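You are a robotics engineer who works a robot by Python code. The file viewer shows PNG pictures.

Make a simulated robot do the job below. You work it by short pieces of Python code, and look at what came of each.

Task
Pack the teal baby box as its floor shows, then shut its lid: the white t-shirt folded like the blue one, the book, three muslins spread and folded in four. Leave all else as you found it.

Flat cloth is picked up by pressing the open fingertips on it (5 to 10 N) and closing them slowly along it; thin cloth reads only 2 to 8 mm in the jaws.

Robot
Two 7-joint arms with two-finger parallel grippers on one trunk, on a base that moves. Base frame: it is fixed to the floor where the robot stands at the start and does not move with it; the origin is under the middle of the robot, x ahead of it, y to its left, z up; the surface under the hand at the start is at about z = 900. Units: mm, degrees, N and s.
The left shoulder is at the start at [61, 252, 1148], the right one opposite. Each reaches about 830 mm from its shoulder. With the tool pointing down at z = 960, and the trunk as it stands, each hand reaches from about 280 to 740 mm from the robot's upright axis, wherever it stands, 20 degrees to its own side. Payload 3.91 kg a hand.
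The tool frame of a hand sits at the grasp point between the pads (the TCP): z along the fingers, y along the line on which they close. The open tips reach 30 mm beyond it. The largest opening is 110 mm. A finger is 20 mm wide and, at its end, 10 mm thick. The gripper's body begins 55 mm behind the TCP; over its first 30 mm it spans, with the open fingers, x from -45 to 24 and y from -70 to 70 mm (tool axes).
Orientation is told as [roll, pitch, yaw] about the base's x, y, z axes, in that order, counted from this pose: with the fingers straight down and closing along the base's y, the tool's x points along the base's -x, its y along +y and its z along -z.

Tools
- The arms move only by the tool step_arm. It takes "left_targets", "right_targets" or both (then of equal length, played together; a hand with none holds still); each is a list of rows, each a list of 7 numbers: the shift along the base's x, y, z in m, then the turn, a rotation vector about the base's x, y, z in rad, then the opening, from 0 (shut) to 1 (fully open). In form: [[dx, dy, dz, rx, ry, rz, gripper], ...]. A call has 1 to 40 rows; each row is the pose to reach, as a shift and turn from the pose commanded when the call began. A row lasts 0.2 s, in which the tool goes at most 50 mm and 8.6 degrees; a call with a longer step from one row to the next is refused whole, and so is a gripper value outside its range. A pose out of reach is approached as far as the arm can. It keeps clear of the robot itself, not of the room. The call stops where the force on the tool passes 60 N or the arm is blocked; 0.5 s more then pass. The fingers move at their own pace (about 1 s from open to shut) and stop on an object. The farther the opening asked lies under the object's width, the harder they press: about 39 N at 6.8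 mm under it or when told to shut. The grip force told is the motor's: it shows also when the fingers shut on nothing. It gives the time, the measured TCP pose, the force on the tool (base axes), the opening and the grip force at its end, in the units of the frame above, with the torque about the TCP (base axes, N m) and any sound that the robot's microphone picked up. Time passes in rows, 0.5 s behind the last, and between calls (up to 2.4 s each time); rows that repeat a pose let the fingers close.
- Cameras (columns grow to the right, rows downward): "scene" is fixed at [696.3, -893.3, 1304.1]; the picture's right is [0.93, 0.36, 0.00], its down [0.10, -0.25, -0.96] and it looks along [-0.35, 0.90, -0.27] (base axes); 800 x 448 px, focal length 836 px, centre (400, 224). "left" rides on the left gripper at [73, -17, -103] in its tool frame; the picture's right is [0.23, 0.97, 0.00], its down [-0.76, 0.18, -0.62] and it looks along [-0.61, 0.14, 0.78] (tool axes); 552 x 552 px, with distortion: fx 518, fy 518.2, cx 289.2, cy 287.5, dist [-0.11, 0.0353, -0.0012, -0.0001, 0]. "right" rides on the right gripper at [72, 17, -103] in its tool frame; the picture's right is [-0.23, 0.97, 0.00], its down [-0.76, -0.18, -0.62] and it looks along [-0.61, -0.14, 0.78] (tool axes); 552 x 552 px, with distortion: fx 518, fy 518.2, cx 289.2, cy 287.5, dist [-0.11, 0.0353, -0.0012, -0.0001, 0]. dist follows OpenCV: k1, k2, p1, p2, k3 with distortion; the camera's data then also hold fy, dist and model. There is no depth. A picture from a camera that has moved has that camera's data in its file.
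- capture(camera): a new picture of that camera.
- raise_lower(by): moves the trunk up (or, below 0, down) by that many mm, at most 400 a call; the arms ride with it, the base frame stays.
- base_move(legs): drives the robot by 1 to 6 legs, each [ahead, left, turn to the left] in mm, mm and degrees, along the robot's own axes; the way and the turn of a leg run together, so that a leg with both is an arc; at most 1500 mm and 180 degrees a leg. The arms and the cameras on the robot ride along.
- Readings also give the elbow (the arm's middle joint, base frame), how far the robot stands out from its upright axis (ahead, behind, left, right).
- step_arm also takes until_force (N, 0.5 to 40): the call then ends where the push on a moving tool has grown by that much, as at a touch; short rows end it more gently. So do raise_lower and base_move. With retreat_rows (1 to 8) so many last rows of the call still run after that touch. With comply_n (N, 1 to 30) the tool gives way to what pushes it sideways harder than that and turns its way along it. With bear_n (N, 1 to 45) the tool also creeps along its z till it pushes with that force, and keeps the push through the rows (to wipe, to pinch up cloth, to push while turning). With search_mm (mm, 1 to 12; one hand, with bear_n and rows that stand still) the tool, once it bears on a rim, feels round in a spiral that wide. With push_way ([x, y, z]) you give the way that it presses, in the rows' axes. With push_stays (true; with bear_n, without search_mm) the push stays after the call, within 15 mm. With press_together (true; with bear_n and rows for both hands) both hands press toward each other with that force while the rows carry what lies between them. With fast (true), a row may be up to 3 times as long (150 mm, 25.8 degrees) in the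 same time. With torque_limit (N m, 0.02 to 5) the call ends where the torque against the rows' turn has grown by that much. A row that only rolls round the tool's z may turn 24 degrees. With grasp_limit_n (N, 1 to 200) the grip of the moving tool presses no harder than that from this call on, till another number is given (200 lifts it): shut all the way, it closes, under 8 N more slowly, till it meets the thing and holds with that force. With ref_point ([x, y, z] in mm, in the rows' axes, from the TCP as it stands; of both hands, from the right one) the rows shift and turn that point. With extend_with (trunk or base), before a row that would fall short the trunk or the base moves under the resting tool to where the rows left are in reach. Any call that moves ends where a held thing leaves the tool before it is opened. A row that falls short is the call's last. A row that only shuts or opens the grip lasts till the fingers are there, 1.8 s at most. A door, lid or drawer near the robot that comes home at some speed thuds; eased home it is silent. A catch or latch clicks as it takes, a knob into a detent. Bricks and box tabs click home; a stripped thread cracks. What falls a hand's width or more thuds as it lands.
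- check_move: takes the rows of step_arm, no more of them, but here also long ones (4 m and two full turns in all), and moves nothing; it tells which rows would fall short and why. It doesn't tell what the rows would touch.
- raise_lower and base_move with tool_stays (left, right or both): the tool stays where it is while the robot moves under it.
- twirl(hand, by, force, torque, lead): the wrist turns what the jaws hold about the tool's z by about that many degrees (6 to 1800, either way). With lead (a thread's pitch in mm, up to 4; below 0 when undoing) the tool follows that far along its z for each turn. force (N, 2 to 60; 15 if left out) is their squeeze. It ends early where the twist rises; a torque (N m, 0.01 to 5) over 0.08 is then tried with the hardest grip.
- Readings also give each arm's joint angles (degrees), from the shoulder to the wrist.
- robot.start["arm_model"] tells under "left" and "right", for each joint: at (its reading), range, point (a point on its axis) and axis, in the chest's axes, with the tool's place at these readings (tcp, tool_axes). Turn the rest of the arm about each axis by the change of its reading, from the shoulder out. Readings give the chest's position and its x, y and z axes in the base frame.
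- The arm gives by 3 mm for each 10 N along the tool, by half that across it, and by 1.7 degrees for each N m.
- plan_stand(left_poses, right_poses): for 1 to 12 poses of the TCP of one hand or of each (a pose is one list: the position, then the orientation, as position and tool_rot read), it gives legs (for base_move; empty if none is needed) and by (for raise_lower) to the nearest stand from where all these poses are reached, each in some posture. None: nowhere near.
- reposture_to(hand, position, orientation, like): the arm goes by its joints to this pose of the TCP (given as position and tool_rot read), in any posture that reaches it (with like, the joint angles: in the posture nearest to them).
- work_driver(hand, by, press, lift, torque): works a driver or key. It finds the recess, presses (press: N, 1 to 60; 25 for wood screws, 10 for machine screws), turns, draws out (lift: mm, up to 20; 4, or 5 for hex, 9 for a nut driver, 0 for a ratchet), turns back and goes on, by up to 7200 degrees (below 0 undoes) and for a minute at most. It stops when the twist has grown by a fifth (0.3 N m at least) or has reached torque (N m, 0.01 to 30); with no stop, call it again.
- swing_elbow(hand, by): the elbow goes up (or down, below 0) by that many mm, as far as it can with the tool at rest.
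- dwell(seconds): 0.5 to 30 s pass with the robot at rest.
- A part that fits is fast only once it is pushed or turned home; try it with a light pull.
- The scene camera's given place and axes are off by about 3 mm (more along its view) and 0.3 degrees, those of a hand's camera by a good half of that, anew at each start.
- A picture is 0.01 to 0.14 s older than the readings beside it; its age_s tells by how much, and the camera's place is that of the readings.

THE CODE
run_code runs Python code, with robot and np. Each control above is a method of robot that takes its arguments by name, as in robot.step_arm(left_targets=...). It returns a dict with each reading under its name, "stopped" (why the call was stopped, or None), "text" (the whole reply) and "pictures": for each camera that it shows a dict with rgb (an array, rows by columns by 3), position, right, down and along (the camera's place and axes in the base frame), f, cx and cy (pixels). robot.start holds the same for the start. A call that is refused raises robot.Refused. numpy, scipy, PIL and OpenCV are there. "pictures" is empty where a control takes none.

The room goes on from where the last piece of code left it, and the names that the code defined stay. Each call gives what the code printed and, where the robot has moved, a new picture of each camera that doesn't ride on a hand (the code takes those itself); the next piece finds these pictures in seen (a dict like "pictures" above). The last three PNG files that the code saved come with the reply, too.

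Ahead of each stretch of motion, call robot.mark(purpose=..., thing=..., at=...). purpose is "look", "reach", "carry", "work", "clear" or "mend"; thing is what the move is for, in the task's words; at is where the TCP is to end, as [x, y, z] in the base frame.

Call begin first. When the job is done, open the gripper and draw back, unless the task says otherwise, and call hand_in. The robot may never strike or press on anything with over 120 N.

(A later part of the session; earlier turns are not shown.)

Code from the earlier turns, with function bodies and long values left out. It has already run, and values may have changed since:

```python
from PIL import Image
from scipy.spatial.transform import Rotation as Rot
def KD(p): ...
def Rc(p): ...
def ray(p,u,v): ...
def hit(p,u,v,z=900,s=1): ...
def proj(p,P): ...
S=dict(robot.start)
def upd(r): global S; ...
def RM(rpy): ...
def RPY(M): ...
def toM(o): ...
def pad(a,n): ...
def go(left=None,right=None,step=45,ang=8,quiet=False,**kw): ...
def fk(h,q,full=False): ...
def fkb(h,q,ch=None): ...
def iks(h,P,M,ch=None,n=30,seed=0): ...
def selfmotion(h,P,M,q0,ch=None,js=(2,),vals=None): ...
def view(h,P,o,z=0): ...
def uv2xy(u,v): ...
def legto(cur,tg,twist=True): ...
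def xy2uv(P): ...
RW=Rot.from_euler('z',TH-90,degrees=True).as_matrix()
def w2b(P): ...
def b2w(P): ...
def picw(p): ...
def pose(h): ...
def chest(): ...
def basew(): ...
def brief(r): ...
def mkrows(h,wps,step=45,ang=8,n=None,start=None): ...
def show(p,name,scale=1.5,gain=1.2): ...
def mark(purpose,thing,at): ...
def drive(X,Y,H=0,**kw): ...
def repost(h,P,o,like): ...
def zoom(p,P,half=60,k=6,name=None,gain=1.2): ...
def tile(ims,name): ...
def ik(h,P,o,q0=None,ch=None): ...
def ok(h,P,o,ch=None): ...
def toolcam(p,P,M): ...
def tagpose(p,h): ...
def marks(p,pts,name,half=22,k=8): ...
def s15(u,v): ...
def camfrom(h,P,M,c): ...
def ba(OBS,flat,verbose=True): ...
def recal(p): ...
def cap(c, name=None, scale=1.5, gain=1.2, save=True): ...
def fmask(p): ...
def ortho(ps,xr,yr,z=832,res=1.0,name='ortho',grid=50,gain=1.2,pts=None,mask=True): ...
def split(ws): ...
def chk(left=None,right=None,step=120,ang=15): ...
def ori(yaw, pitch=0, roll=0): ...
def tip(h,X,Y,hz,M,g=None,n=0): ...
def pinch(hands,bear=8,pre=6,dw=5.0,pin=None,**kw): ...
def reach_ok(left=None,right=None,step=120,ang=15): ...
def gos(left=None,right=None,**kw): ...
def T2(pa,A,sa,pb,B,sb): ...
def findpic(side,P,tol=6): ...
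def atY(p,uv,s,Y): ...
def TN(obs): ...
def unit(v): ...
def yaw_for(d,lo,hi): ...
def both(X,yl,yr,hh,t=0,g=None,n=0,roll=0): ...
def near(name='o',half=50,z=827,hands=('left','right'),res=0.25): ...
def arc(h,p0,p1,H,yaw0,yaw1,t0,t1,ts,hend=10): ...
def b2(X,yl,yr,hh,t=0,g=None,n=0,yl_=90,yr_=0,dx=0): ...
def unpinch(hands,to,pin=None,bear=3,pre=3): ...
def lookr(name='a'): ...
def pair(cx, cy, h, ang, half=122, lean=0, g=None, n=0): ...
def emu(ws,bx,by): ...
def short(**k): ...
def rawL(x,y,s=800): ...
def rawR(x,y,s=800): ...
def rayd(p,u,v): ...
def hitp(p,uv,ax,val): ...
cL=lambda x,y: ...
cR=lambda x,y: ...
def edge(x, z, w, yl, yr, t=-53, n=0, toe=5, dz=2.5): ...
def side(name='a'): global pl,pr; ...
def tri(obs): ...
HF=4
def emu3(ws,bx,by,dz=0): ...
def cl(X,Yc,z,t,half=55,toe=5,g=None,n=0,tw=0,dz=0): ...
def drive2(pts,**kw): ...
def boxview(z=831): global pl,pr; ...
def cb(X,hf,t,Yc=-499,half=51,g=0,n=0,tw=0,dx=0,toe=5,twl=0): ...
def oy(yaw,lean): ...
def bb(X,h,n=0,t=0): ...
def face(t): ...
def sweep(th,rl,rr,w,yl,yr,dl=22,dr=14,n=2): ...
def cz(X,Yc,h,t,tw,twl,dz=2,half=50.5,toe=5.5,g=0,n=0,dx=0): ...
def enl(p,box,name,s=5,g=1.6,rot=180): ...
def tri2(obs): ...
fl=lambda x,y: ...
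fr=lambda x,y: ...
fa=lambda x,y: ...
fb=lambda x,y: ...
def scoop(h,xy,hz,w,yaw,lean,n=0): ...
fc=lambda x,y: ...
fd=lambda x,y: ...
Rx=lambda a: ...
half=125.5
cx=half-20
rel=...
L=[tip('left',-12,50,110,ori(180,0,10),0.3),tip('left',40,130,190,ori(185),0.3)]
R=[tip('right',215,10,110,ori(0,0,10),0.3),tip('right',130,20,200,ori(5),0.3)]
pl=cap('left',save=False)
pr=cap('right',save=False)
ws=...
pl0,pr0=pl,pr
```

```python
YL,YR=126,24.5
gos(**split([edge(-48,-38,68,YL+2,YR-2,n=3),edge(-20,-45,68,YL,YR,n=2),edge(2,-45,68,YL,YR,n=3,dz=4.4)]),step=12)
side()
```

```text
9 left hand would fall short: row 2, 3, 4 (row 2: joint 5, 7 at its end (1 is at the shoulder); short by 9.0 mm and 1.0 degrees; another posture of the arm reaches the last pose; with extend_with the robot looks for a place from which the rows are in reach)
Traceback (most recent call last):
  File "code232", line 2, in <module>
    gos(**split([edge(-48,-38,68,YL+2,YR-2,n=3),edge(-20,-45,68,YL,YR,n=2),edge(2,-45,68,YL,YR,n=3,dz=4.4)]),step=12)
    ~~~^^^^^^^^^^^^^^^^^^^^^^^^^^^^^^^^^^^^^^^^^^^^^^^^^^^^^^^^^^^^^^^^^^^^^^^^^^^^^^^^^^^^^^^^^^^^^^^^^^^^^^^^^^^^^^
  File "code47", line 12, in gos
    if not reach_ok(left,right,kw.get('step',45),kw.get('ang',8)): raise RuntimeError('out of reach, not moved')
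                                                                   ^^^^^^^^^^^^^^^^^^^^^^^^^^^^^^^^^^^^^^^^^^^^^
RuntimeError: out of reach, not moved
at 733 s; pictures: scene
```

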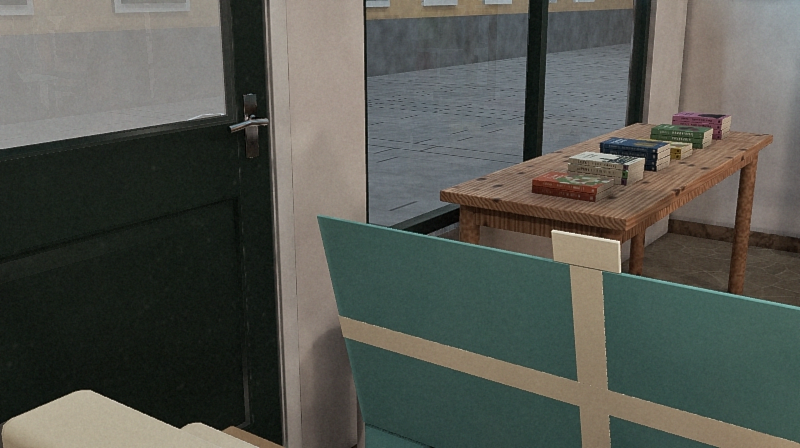

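```python
am=robot.start['arm_model']
from scipy.optimize import least_squares
print(am['left'])
def fk(h,q):
    m=am[h]; T=np.eye(4); pts=[]
    for i in range(7):
        a=np.array(m['axis'][i],float); p=np.array(m['point'][i],float)
        pts.append((T@np.r_[p,1])[:3])
        R=Rot.from_rotvec(a/np.linalg.norm(a)*np.radians(q[i]-m['at'][i])).as_matrix()
        Ti=np.eye(4); Ti[:3,:3]=R; Ti[:3,3]=p-R@p
        T=T@Ti
    tcp=(T@np.r_[m['tcp'],1])[:3]; A=T[:3,:3]@np.array(m['tool_axes']).T
    C=np.array(S['chest axes']).T; c=np.array(S['chest position'])
    return c+C@tcp, C@A, [c+C@p for p in pts]
p,A,pts=fk('left',S['left_joint angles']); print(p,S['left_position'],pts[3],S['left_elbow'])
print(RW.T@A, pose('left')[1])
```

```text
{'at': [146.38, 5.05, -70.44, 98.66, -54.91, 104.88, -76.69], 'range': [[-66.0, 170.0], [-23.0, 147.0], [-147.0, 147.0], [2.0, 144.0], [-164.0, 164.0], [-115.0, 115.0], [-172.0, 172.0]], 'point': [[20.0, 182.0, 0.0], [20.0, 252.0, 0.0], [75.1, 260.8, 82.8], [196.6, 253.2, 283.7], [181.1, 159.0, 321.9], [115.6, -37.6, 348.4], [139.3, -37.2, 298.7]], 'axis': [[0.0, -1.0, 0.0], [-0.8328, 0.0, 0.5536], [-0.5515, -0.0881, -0.8295], [0.801, -0.3335, -0.4971], [0.3132, 0.9412, -0.1266], [0.8779, -0.2361, 0.4166], [-0.4305, -0.0081, 0.9026]], 'slides': [False, False, False, False, False, False, False], 'tcp': [197.4, -36.1, 176.9], 'tool_axes': [[-0.9026, 0.006, -0.4305], [0.0019, 0.9999, 0.0099], [0.4305, 0.0081, -0.9026]]}
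[1346.1885039   114.46638688  837.54534126] [1346.0, 114.4, 838.0] [1700.67816084  195.57476332  907.12636458] [1701.0, 195.9, 906.8]
[[ 0.07757379  0.61140093  0.78757122]
 [ 0.99544694 -0.00358637 -0.09527662]
 [-0.0553937   0.79124687 -0.60898183]] [[ 0.07659941  0.61173995  0.78734158]
 [ 0.99549811 -0.00271329 -0.09474253]
 [-0.0558215   0.79105428 -0.6091938 ]]
at 733 s; pictures: none, as the robot has not moved
```

```python
def selfmotion(h,q0,dzs):
    p0,A0,pts0=fk(h,q0); q=np.array(q0,float); out=[]
    for dz in dzs:
        def f(x):
            p,A,pts=fk(h,x)
            return np.r_[p-p0,200*Rot.from_matrix(A@A0.T).as_rotvec(),pts[3][2]-pts0[3][2]-dz]
        r=least_squares(f,q); q=r.x
        print(dz,q.round(0),round(r.cost,2),b2w(fk(h,q)[2][3]).round(0) if 'b2w' in globals() else '')
selfmotion('left',S['left_joint angles'],[0,30,60,90,120,150,180,210,240])
print(b2w(np.array(S['right_elbow'])) if 'b2w' in globals() else '')
```

```text
0 [  96.   28.  -80.  124. -164.   93.  172.] 0.0 [-240.  458.  907.]
30 [ 103.   28.  -86.  124. -161.   91.  179.] 0.0 [-229.  461.  937.]
60 [ 109.   28.  -93.  124. -158.   89.  184.] 0.0 [-220.  461.  967.]
90 [ 116.   28.  -99.  124. -156.   86.  190.] 0.0 [-212.  458.  997.]
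120 [ 122.   26. -106.  124. -153.   84.  195.] 0.0 [-207.  452. 1027.]
150 [ 128.   25. -112.  124. -151.   81.  201.] 0.0 [-203.  443. 1057.]
180 [ 134.   22. -118.  124. -150.   78.  206.] 0.0 [-201.  430. 1087.]
210 [ 139.   19. -124.  124. -148.   74.  212.] 0.0 [-202.  414. 1117.]
240 [ 145.   15. -130.  124. -147.   70.  219.] 0.0 [-206.  392. 1147.]
[-201.82443185 -279.10372586 1085.        ]
at 733 s; pictures: none, as the robot has not moved
```

```python
def edge(x,z,w,yl,yr,t=-53,n=0,toe=5,dz=2.5,twl=None):
    twl=TWL if twl is None else twl
    a=np.radians(-t); X=x+w/2*np.cos(a); Z=z+1+w/2*np.sin(a)
    Ry=Rot.from_euler('y',-toe,degrees=True).as_matrix()
    return (tip('left',X,yl,Z,ori(270-twl,t)@Ry,w/110,n),tip('right',X,yr,Z+dz,ori(90,t)@Ry,w/110,n))
def allw():
    w=[edge(-48,-38,68,YL+2,YR-2,n=1),edge(-20,-45,68,YL,YR,n=1),edge(2,-45,68,YL,YR,n=1,dz=4.4),(edge(11,-51,72,YL,YR,n=1,dz=4.4)[0],edge(4,-43,68,YL,YR,n=1,dz=4.4)[1])]
    w+=[sweep(th,30,26,w_,YL,YR,n=1) for th,w_ in zip((12,25,40,55,70,85,100,115),(72,70,66,58,50,42,34,28))]
    return w
for TWL in (0,2,4,6):
    print(TWL,short(**split(allw())))
TWL=0
for bx,by,dz in [(-594,77,-10),(-594,77,-20),(-605,77,0),(-615,77,0),(-594,67,0),(-594,87,0)]:
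    print(bx,by,dz,short(**split(emu3(allw(),bx,by,dz))))
```

```text
0 left: row 1 (row 1: joint 5, 7 at its end; short by 25.0 mm and 1.0 degrees
2 OK
4 OK
6 OK
-594 77 -10 OK
-594 77 -20 OK
-605 77 0 OK
-615 77 0 OK
-594 67 0 left: row 1 (row 1: joint 5, 7 at its end; short by 17.0 mm and 1.0 degrees
-594 87 0 left: row 1 (row 1: joint 5, 7 at its end; short by 28.0 mm and 1.0 degrees
at 733 s; pictures: scene
```

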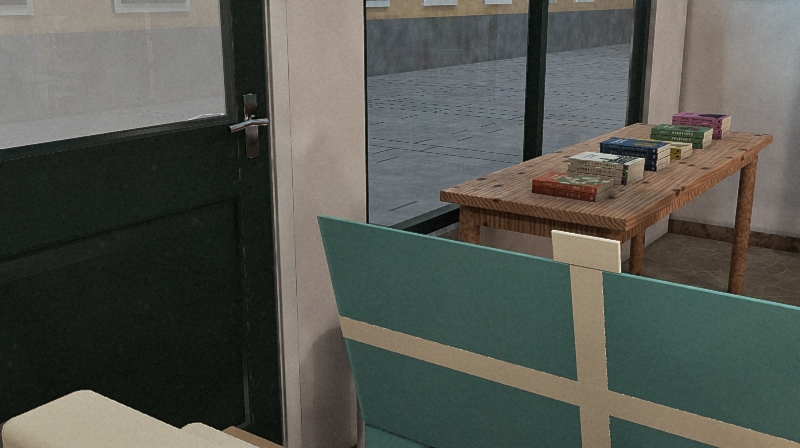

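```python
TWL=2
gos(**split([edge(-48,-38,68,YL+2,YR-2,n=3,twl=3),edge(-20,-45,68,YL,YR,n=2,twl=3),edge(2,-45,68,YL,YR,n=3,dz=4.4)]),step=12)
side()
```

```text
t 735.6 stopped: None
  left [ -2.3 128.9 817.3] [ 53.5  -1.3 -95. ] F [-0.   0.5  0. ] w 68.1 gf 0.0 J [100, 25, -83, 108, -162, 80, 170]
  right [ -1.7  22.1 829.8] [-53.1  -3.1  94. ] F [ 0.  -2.1 -0.5] w 68.1 gf 0.1 J [134, 19, -120, 109, -148, 66, -157]
  > left joints allow a turn about the tool's z of: [360.0, 0.0]
  > right joints allow a turn about the tool's z of: [160.0, -40.0]
at 736 s; pictures: scene, a.png
```

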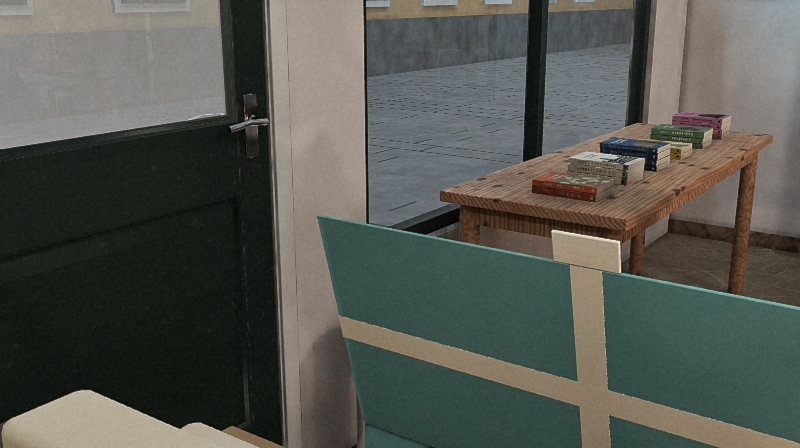

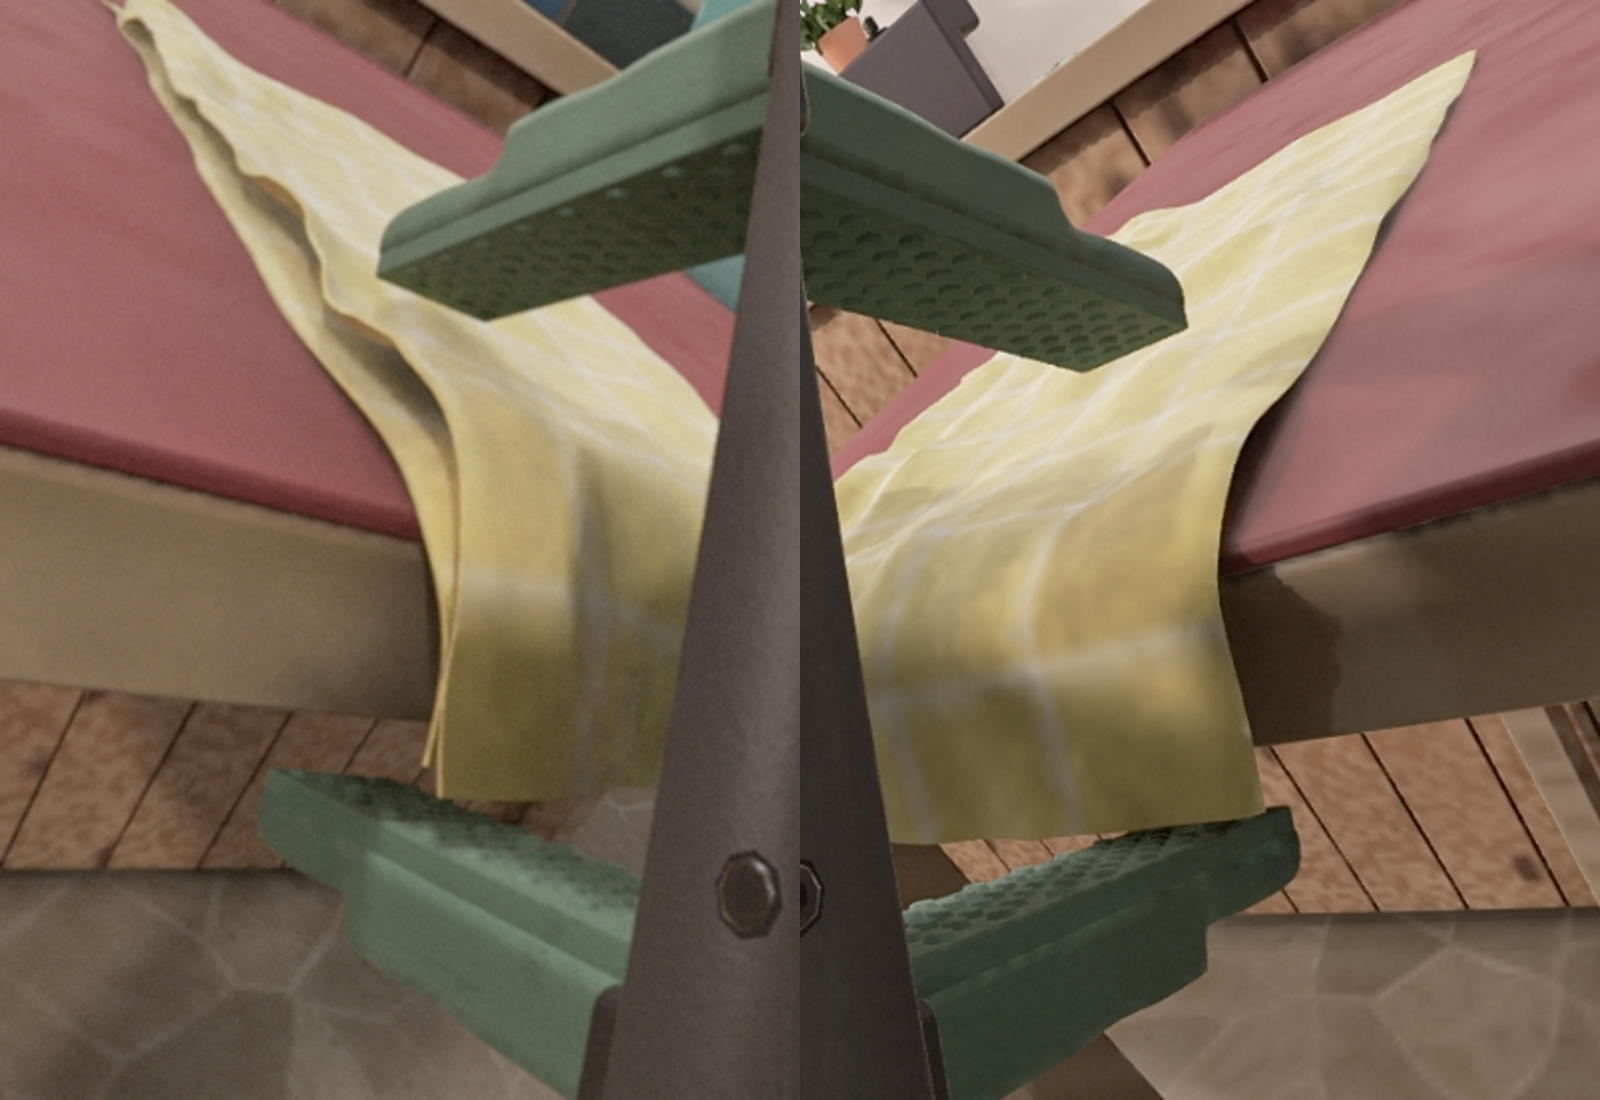

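```python
print('L top',T2(pl0,rawL(238,535,1100),1,pl,rawL(440,797,1100),1))
print('L low',T2(pl0,rawL(234,520,1100),1,pl,rawL(424,766,1100),1))
print('R',T2(pr0,rawR(884,540,1100),1,pr,rawR(762,812,1100),1))
print('L edge',T2(pl0,rawL(243,378,1100),1,pl,rawL(420,540,1100),1))
print('R edge',T2(pr0,rawR(855,378,1100),1,pr,rawR(725,565,1100),1))
```

```text
L top (array([-23.4, 133.6, 798.3]), [0.4, 0.4])
L low (array([-17.9, 132.4, 797.3]), [0.4, 0.4])
R (array([-14.9,   7.2, 799.3]), [0.2, 0.2])
L edge (array([  4. , 132.5, 812.9]), [0.1, 0.1])
R edge (array([  4. ,   6.4, 821.6]), [0.4, 0.4])
at 736 s; pictures: none, as the robot has not moved
```

```python
YL,YR=123.5,23.5
mark('work','yellow muslin',[-35,125,838])
ws=[sweep(th,28,27,w_,YL,YR,n=n) for th,w_,n in zip((22,40,55,70,85,100,115),(69,66,58,50,42,34,28),(3,2,2,2,2,2,2))]
s=short(**split(ws)); print(s)
if s=='OK':
    gos(**split(ws),step=12)
    side()
```

```text
OK
t 738.9 stopped: None
  left [-23.9 126.2 842.8] [ 53.2  -1.8 -95.1] F [ 0.1  0.7 -0.1] w 28.1 gf 0.1 J [101, 25, -81, 114, -161, 85, 170]
  right [-29.3  21.1 857.6] [-53.2  -3.1  94.1] F [ 0.  -2.1 -0.1] w 28.1 gf 0.2 J [137, 21, -119, 116, -145, 70, -156]
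  > left joints allow a turn about the tool's z of: [360.0, -10.0]
  > right joints allow a turn about the tool's z of: [140.0, -40.0]
at 739 s; pictures: scene, a.png
```

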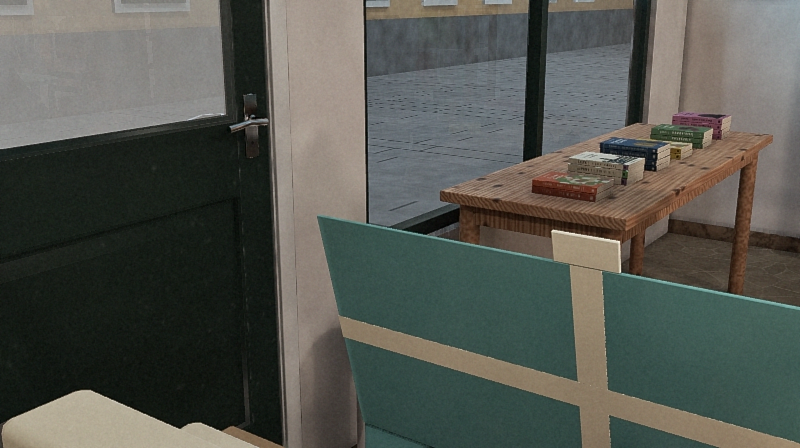

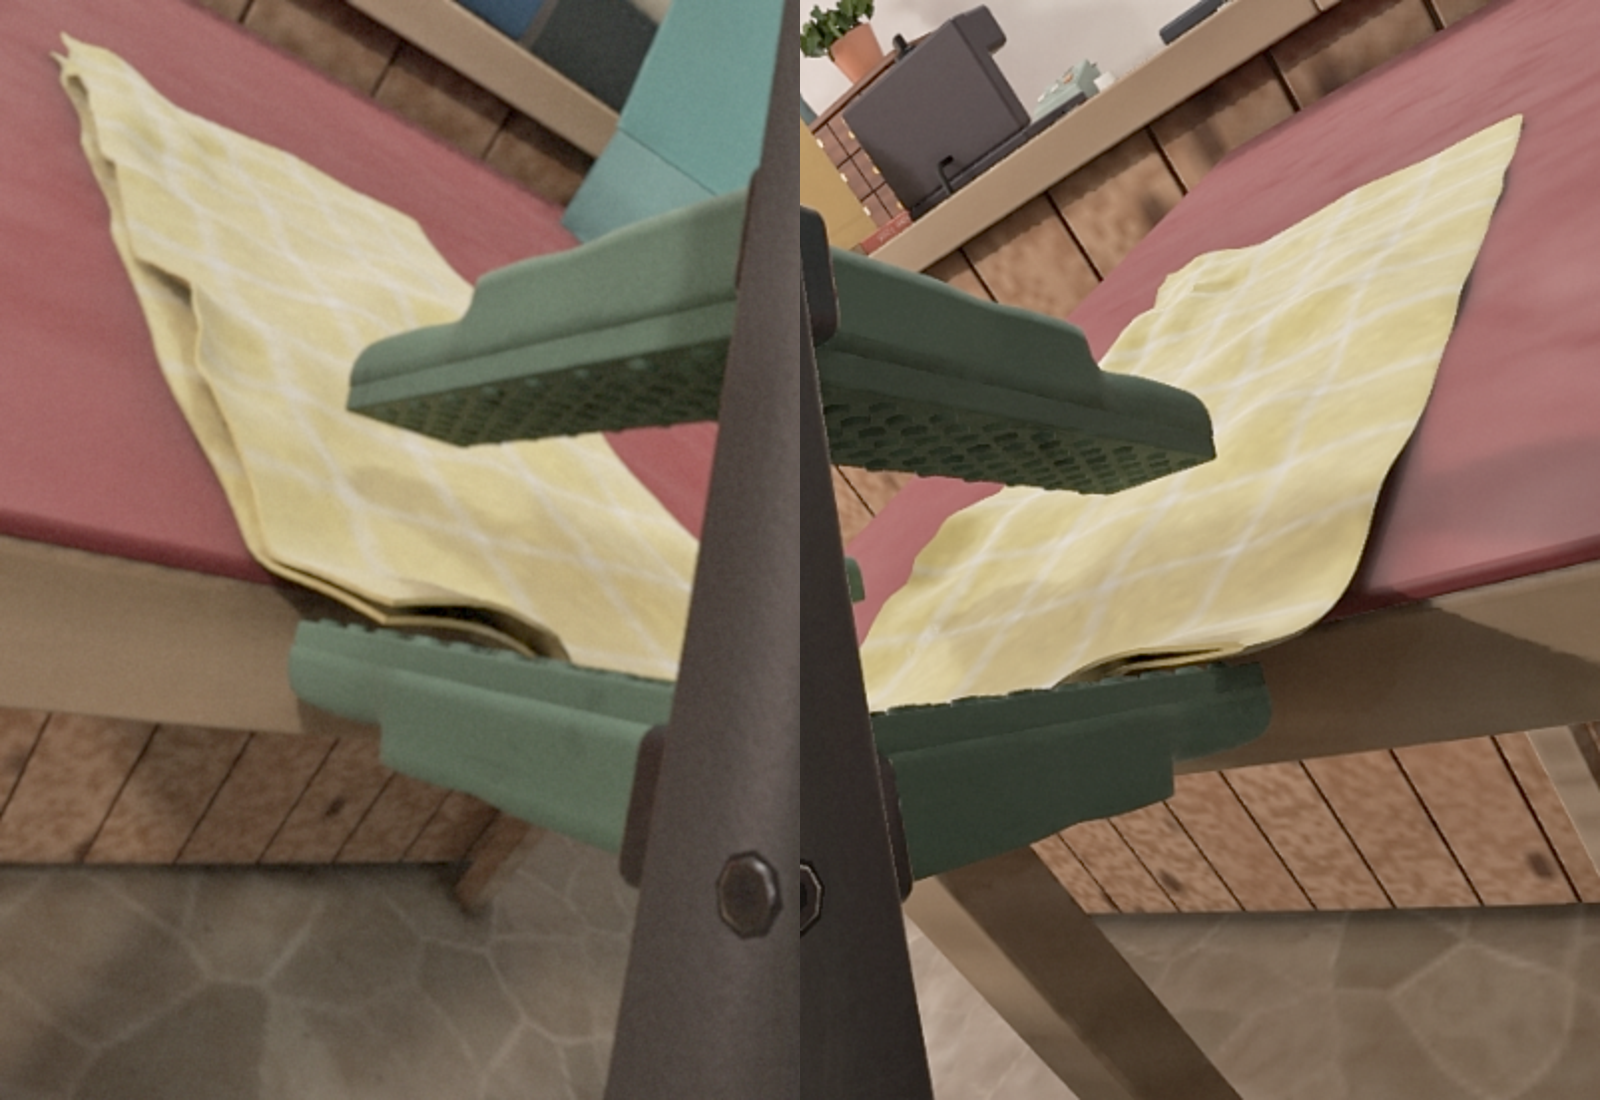

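```python
def e2(l,r,n): return (edge(*l,YL,YR,n=n,dz=4.4)[0],edge(*r,YL,YR,n=n,dz=4.4)[1])
ws=[e2((-9,-2,20),(-10,0,20),2),e2((-9,0,13),(-9,0,13),2),e2((-9,1.5,0),(-8.5,0.5,0),3),e2((-9,1.5,0),(-8.5,0.5,0),3)]
gos(**split(ws),step=12,grasp_limit_n=28)
side()
```

```text
t 741.0 stopped: None
  left [-32.5 125.8 839.1] [ 52.7  -1.2 -95.1] F [0.2 0.3 0. ] w 2.2 gf 24.1 J [101, 25, -82, 115, -160, 87, 171]
  right [-32.1  20.4 848.7] [-52.9  -2.9  94. ] F [-0.3 -2.  -0.2] w 2.2 gf 23.3 J [137, 21, -119, 116, -146, 70, -155]
  > left_mean force: [0.47, -0.25, 0.11]
  > right_mean force: [-1.77, 0.81, -0.17]
  > left joints allow a turn about the tool's z of: [360.0, 0.0]
  > right joints allow a turn about the tool's z of: [160.0, -40.0]
at 741 s; pictures: scene, a.png
```

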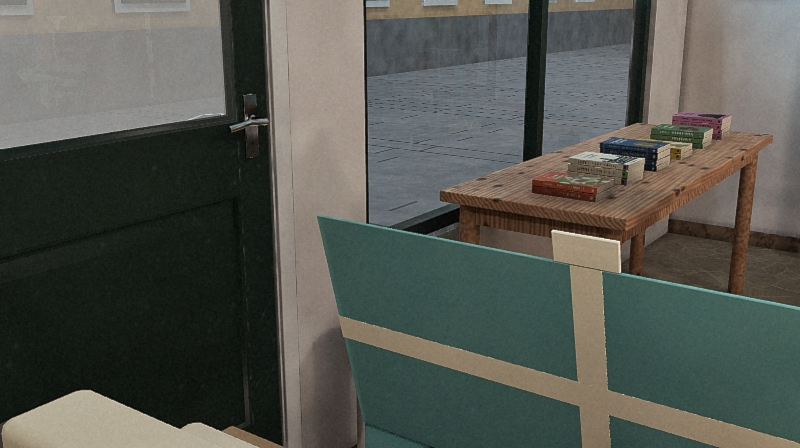

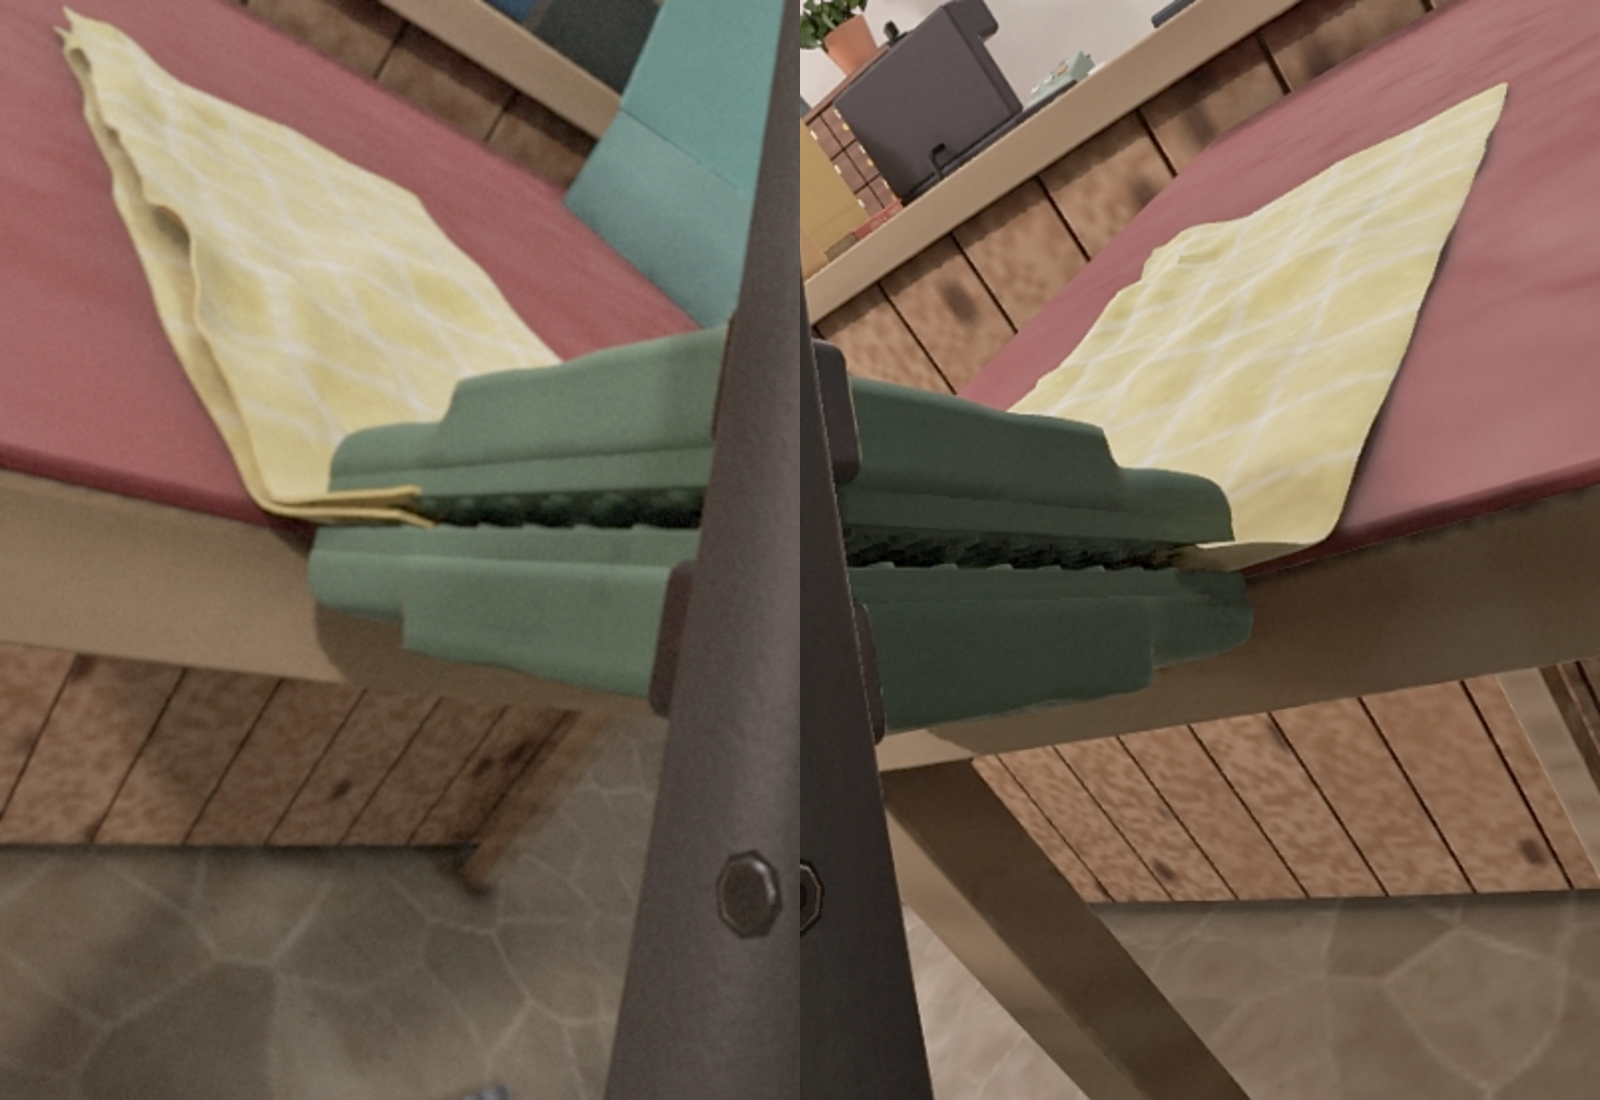

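```python
mark('carry','yellow muslin',[305,-441,900])
k=dict(half=50,toe=5.5)
ws=[cz(-6,73.5,40,-50,4,3,dz=3,**k),cz(-15,73.5,130,-46,15,5,**k),cz(-45,73.5,200,-43,18,6,**k),cz(-85,73.5,228,-42,18,6,**k)]
s=short(**split(ws)); print(s)
if s=='OK':
    gos(**split(ws),step=25)
    side()
```

```text
OK
t 744.4 stopped: None
  left [-104.4  126.  1068.3] [ 41.9  -0.2 -98.4] F [ 0.4  0.3 -0.2] w 2.2 gf 23.5 J [128, 21, -63, 118, -115, 108, 167]
  right [-105.9   20.9 1075.1] [-41.7 -16.1  80.1] F [-0.1 -1.7 -0.2] w 2.2 gf 23.7 J [154, 28, -89, 120, -102, 85, -160]
  > left joints allow a turn about the tool's z of: [350.0, 0.0]
  > right joints allow a turn about the tool's z of: [340.0, -10.0]
at 746 s; pictures: scene, a.png
```

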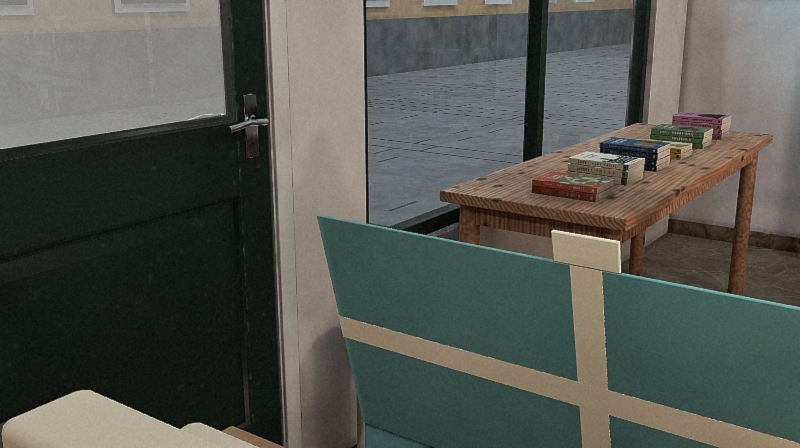

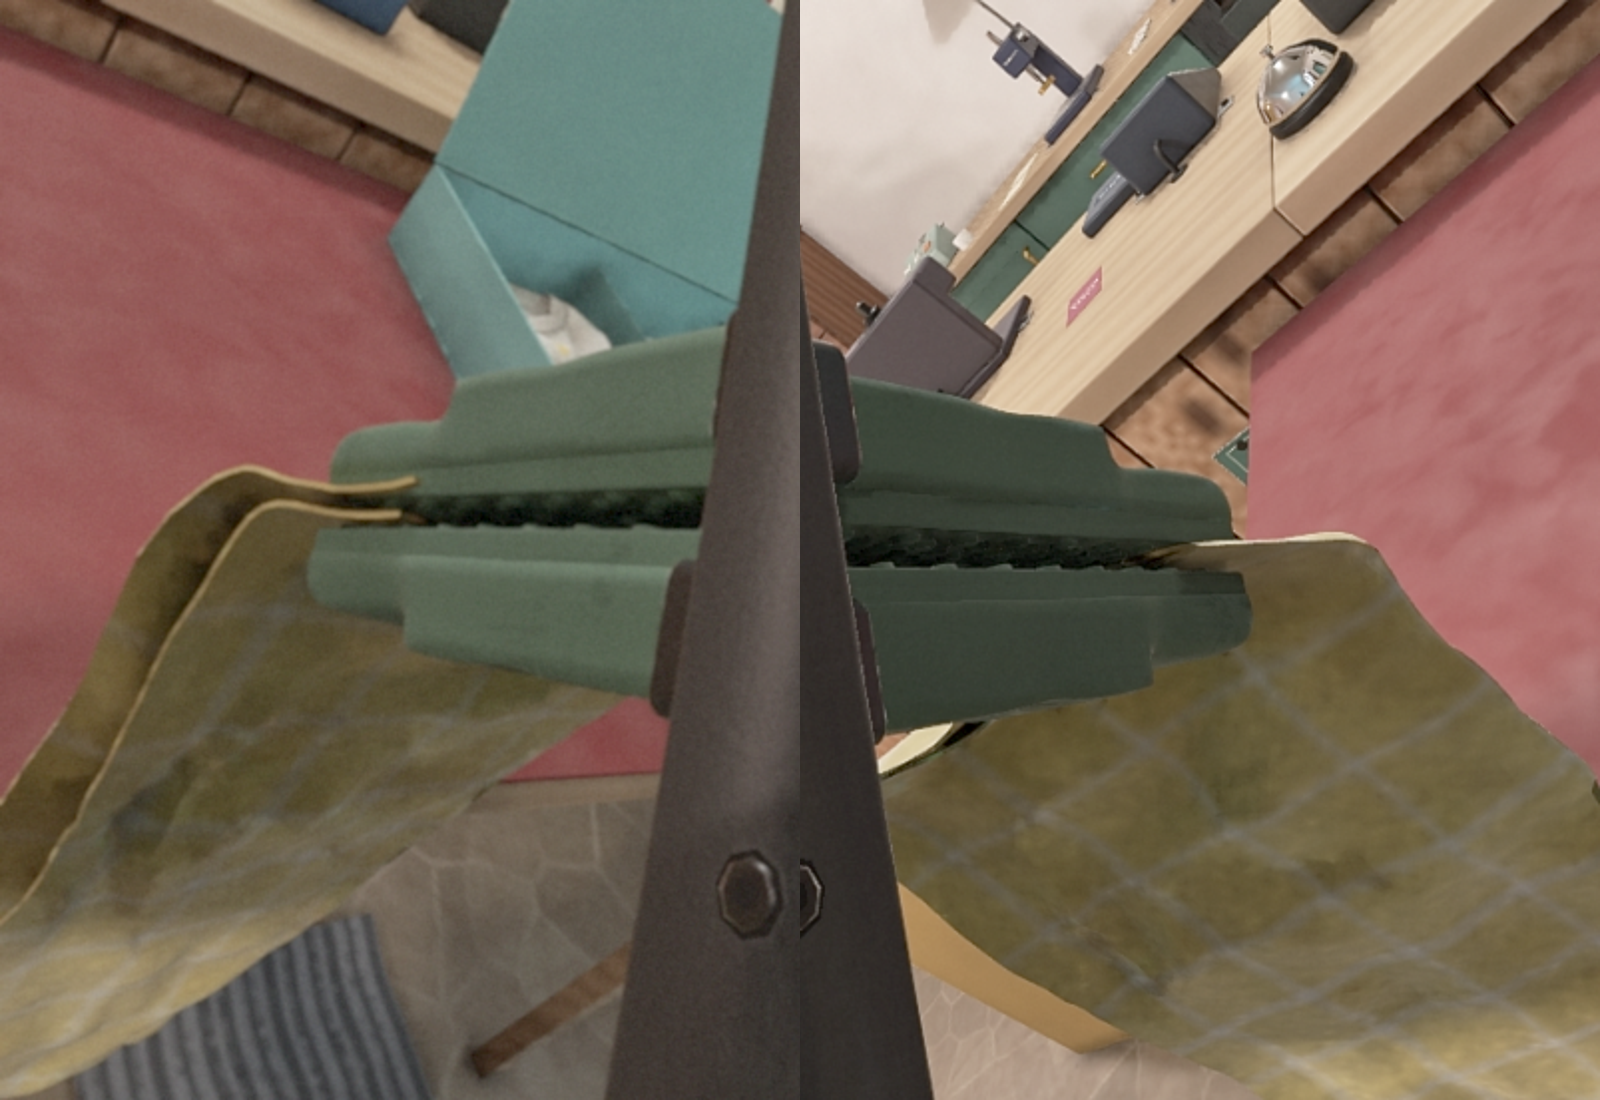

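```python
upd(robot.raise_lower(by=120))
drive2([(-380,-80),(-245,-494)])
print(pose('left')[0],pose('right')[0],S['chest position'],S['left_width'],S['right_width'],HF)
boxview(850)
```

```text
base [-2.497e+02 -4.929e+02  1.000e-01] [520.0, 280.0, 400.0, 440.0] None
[ 243.52933766 -446.32235517 1188.8       ] [ 242.21869596 -551.08753172 1195.4       ] [772.0, 404.6, 1171.0] 2.2 2.2 4
at 756 s; pictures: scene, a.png, o.png
```

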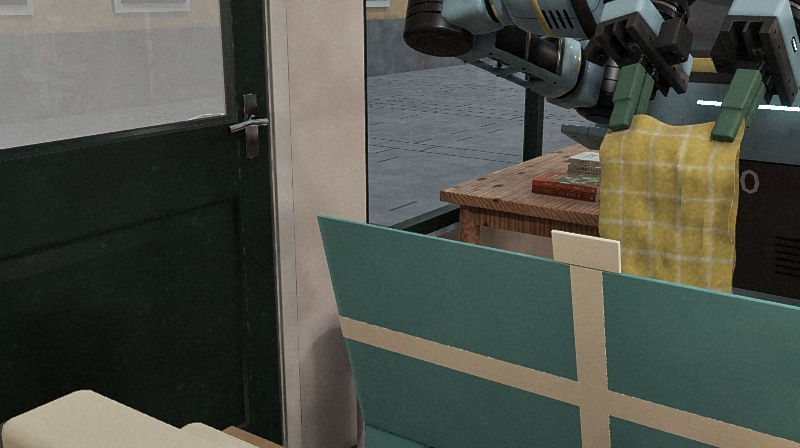

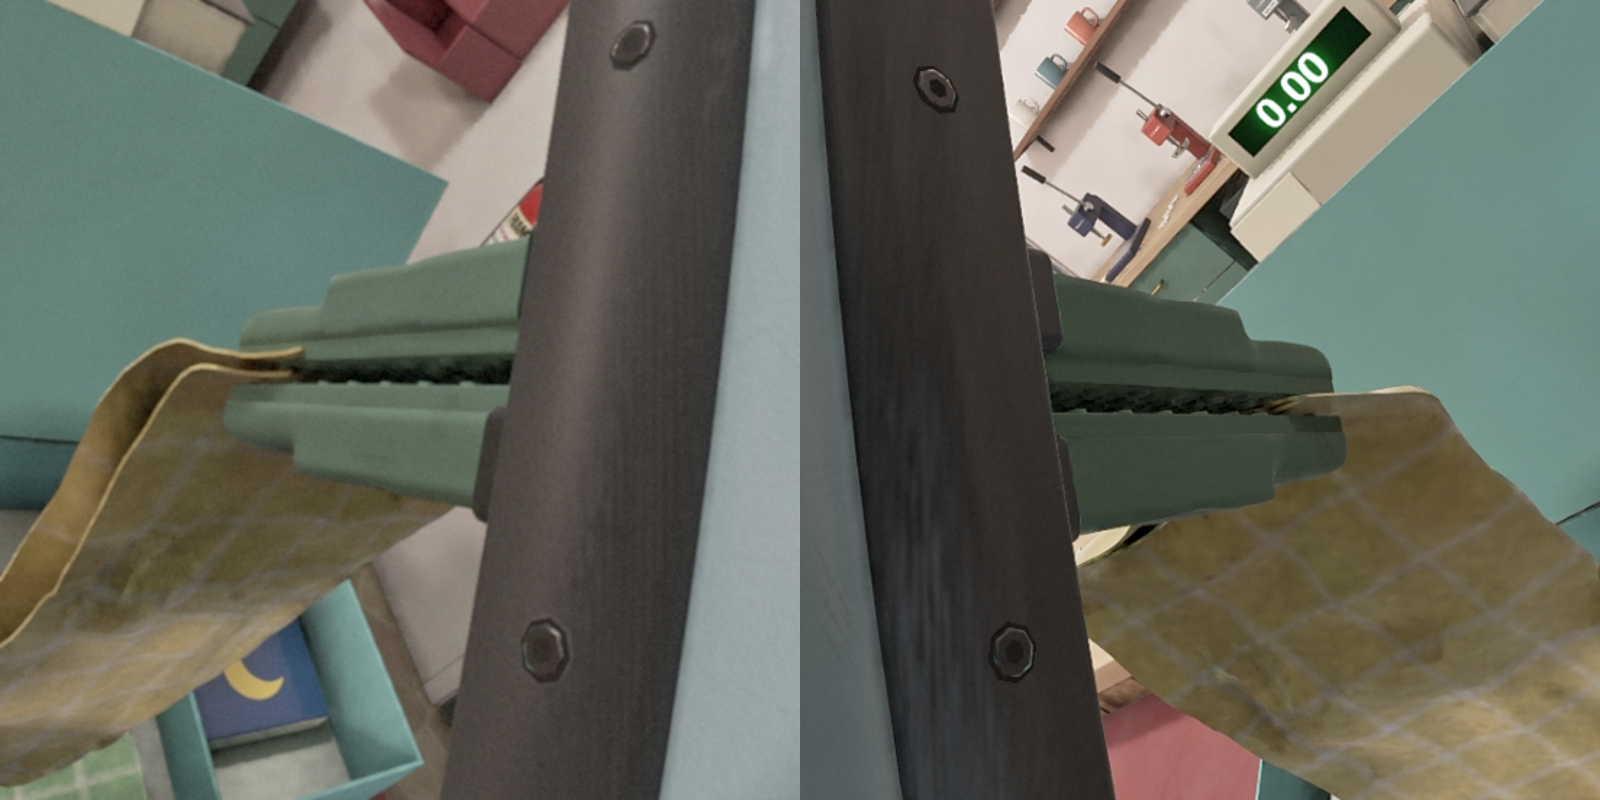

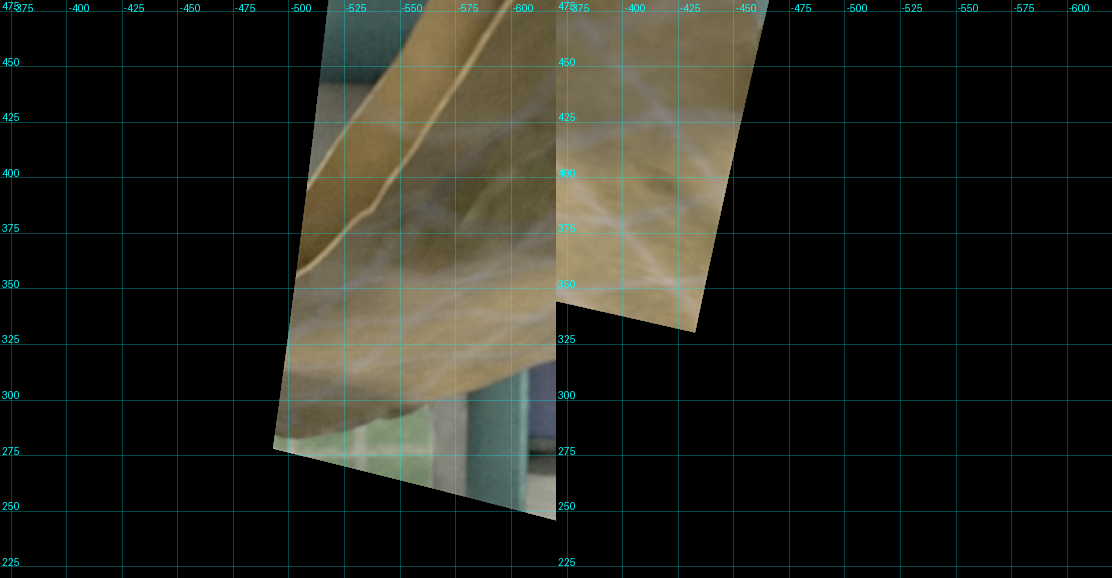

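```python
mark('work','yellow muslin',[330,-444,950])
k=dict(Yc=-494,half=50,toe=5.5,twl=6,dx=1)
path=[(258,322,-41,18),(260,289,-40,18),(273,274,-39,18),(300,251,-38,18),(350,201,-38,19),(396,156,-38,20),(384,147,-35,20),(360,124,-28,20),(338,102,-21,20)]
ws=[cb(X,hf,t,tw=tw,**k) for X,hf,t,tw in path]
s=short(**split(ws)); print(s)
if s=='OK':
    gos(**split(ws),step=15)
    boxview(852)
```

```text
OK
t 761.4 stopped: None
  left [ 327.5 -440.9  952.3] [ 20.8  -3.2 -97.5] F [0.5 0.3 0.2] w 2.2 gf 24.2 J [92, 18, -66, 91, -126, 91, 146]
  right [ 327.7 -546.4  957.4] [-20.3 -12.2  73. ] F [-0.2 -1.3 -0.2] w 2.2 gf 23.7 J [123, 20, -107, 93, -104, 63, -172]
  > left joints allow a turn about the tool's z of: [330.0, -50.0]
  > right joints allow a turn about the tool's z of: [360.0, 0.0]
at 762 s; pictures: scene, a.png, o.png
```

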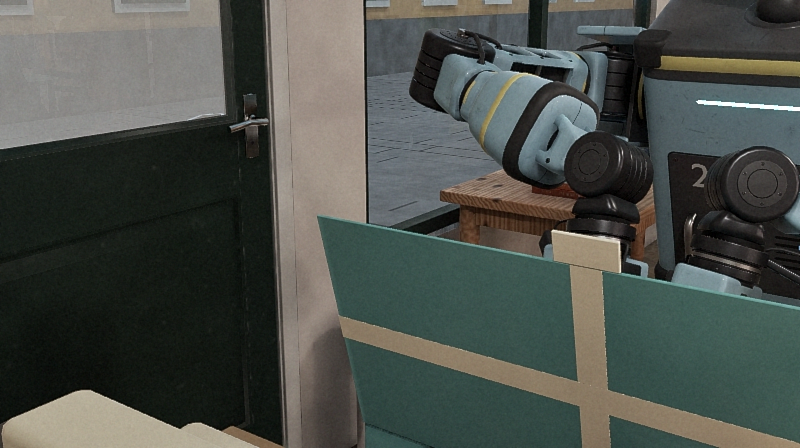

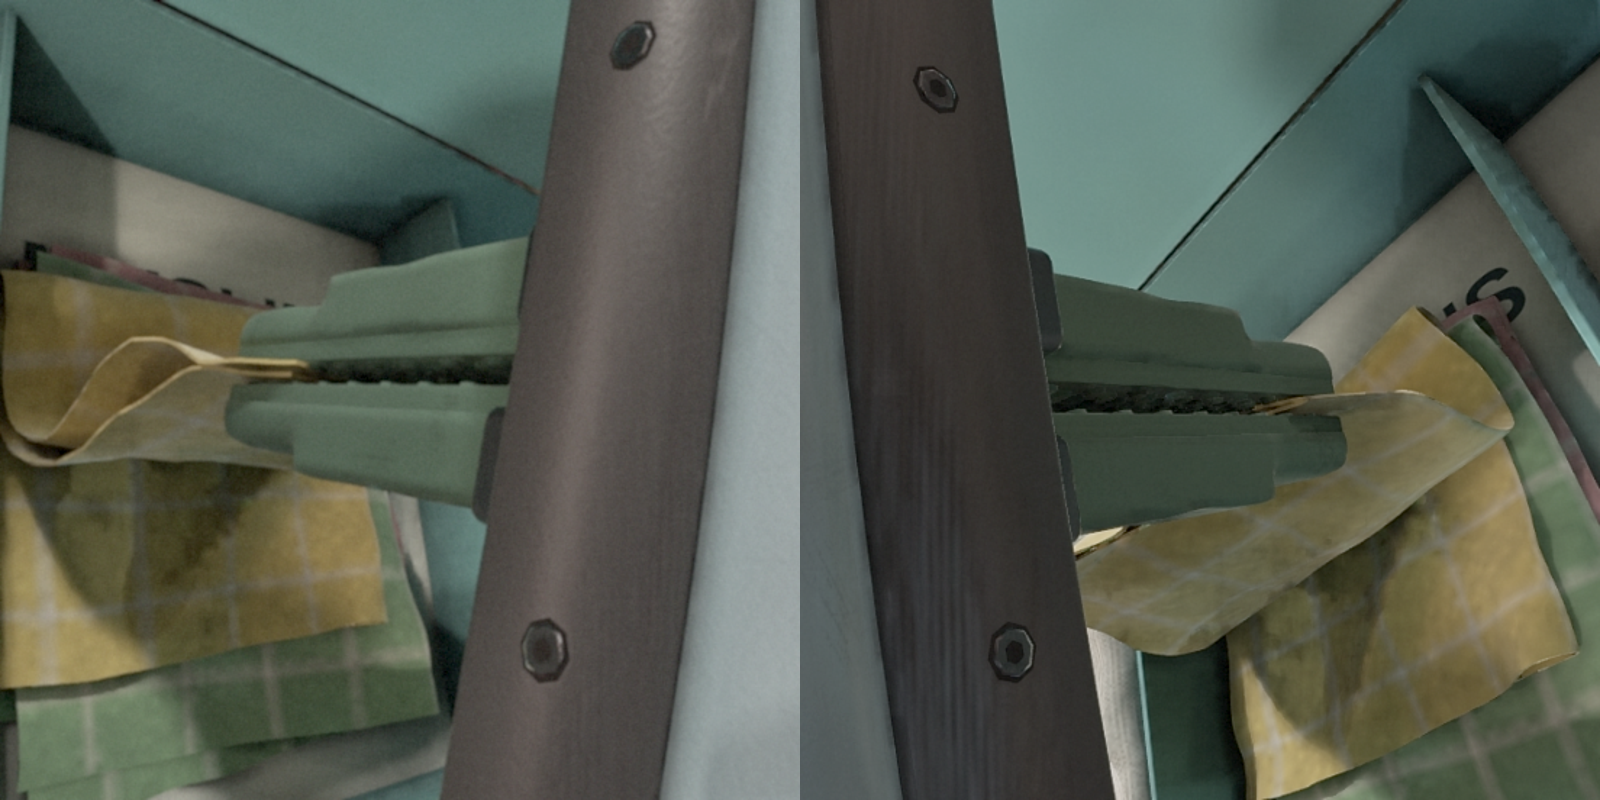

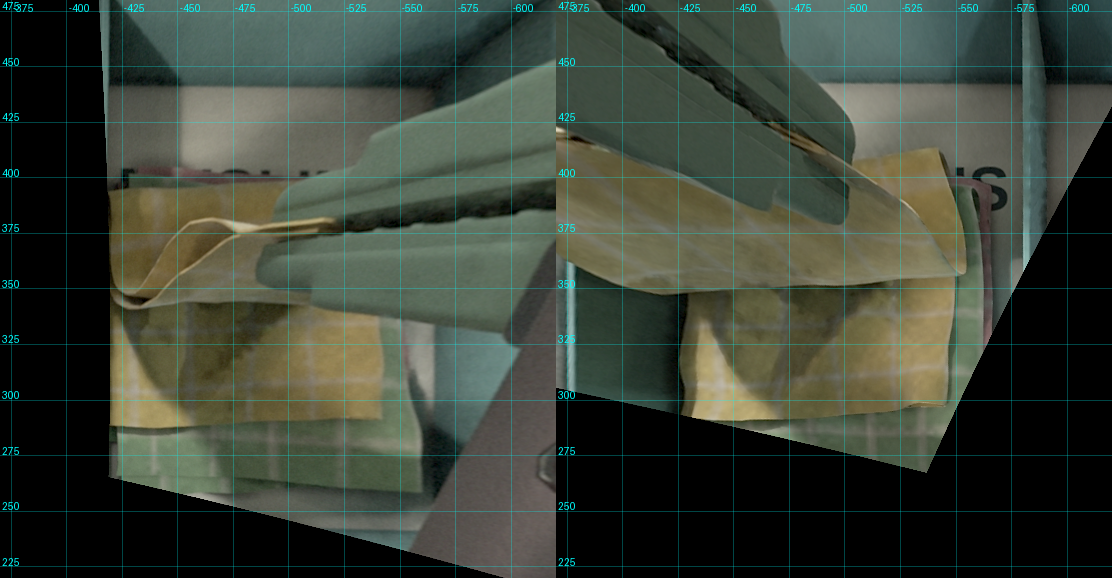

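```python
print('lower end right corner',T2(pl,rawL(388,622),1,pr,rawR(778,653),1))
for nm,(x,y) in dict(fold_R=(618,307),belly_R=(713,428),endL=(455,797)).items():
    print(nm,[hit(pr,*rawR(x,y),z).round(0) for z in (850,856,862,868)])
for nm,(x,y) in dict(fold_L=(2,270),belly_L=(50,465),endL=(2,688)).items():
    print(nm,[hit(pl,*rawL(x,y),z).round(0) for z in (844,850,856,862)])
f=lambda p,ro: Image.fromarray(np.clip(255*(p['rgb']/255.)**(1/1.8),0,255).astype(np.uint8)).rotate(ro).resize((1400,1400),Image.BICUBIC)
tile([f(pl,90).crop((0,350,850,1400)),f(pr,-90).crop((550,350,1400,1400))],'a')
```

```text
lower end right corner (array([ 294.8, -542.3,  848.9]), [3.7, 3.7])
fold_R [array([ 415., -541.,  850.]), array([ 410., -544.,  856.]), array([ 404., -546.,  862.]), array([ 399., -549.,  868.])]
belly_R [array([ 359., -552.,  850.]), array([ 355., -554.,  856.]), array([ 352., -556.,  862.]), array([ 348., -558.,  868.])]
endL [array([ 294., -426.,  850.]), array([ 293., -433.,  856.]), array([ 291., -439.,  862.]), array([ 290., -445.,  868.])]
fold_L [array([ 396., -420.,  844.]), array([ 393., -418.,  850.]), array([ 389., -416.,  856.]), array([ 386., -415.,  862.])]
belly_L [array([ 342., -433.,  844.]), array([ 341., -431.,  850.]), array([ 339., -429.,  856.]), array([ 338., -426.,  862.])]
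endL [array([ 289., -421.,  844.]), array([ 289., -419.,  850.]), array([ 289., -417.,  856.]), array([ 289., -415.,  862.])]
at 762 s; pictures: a.png
```

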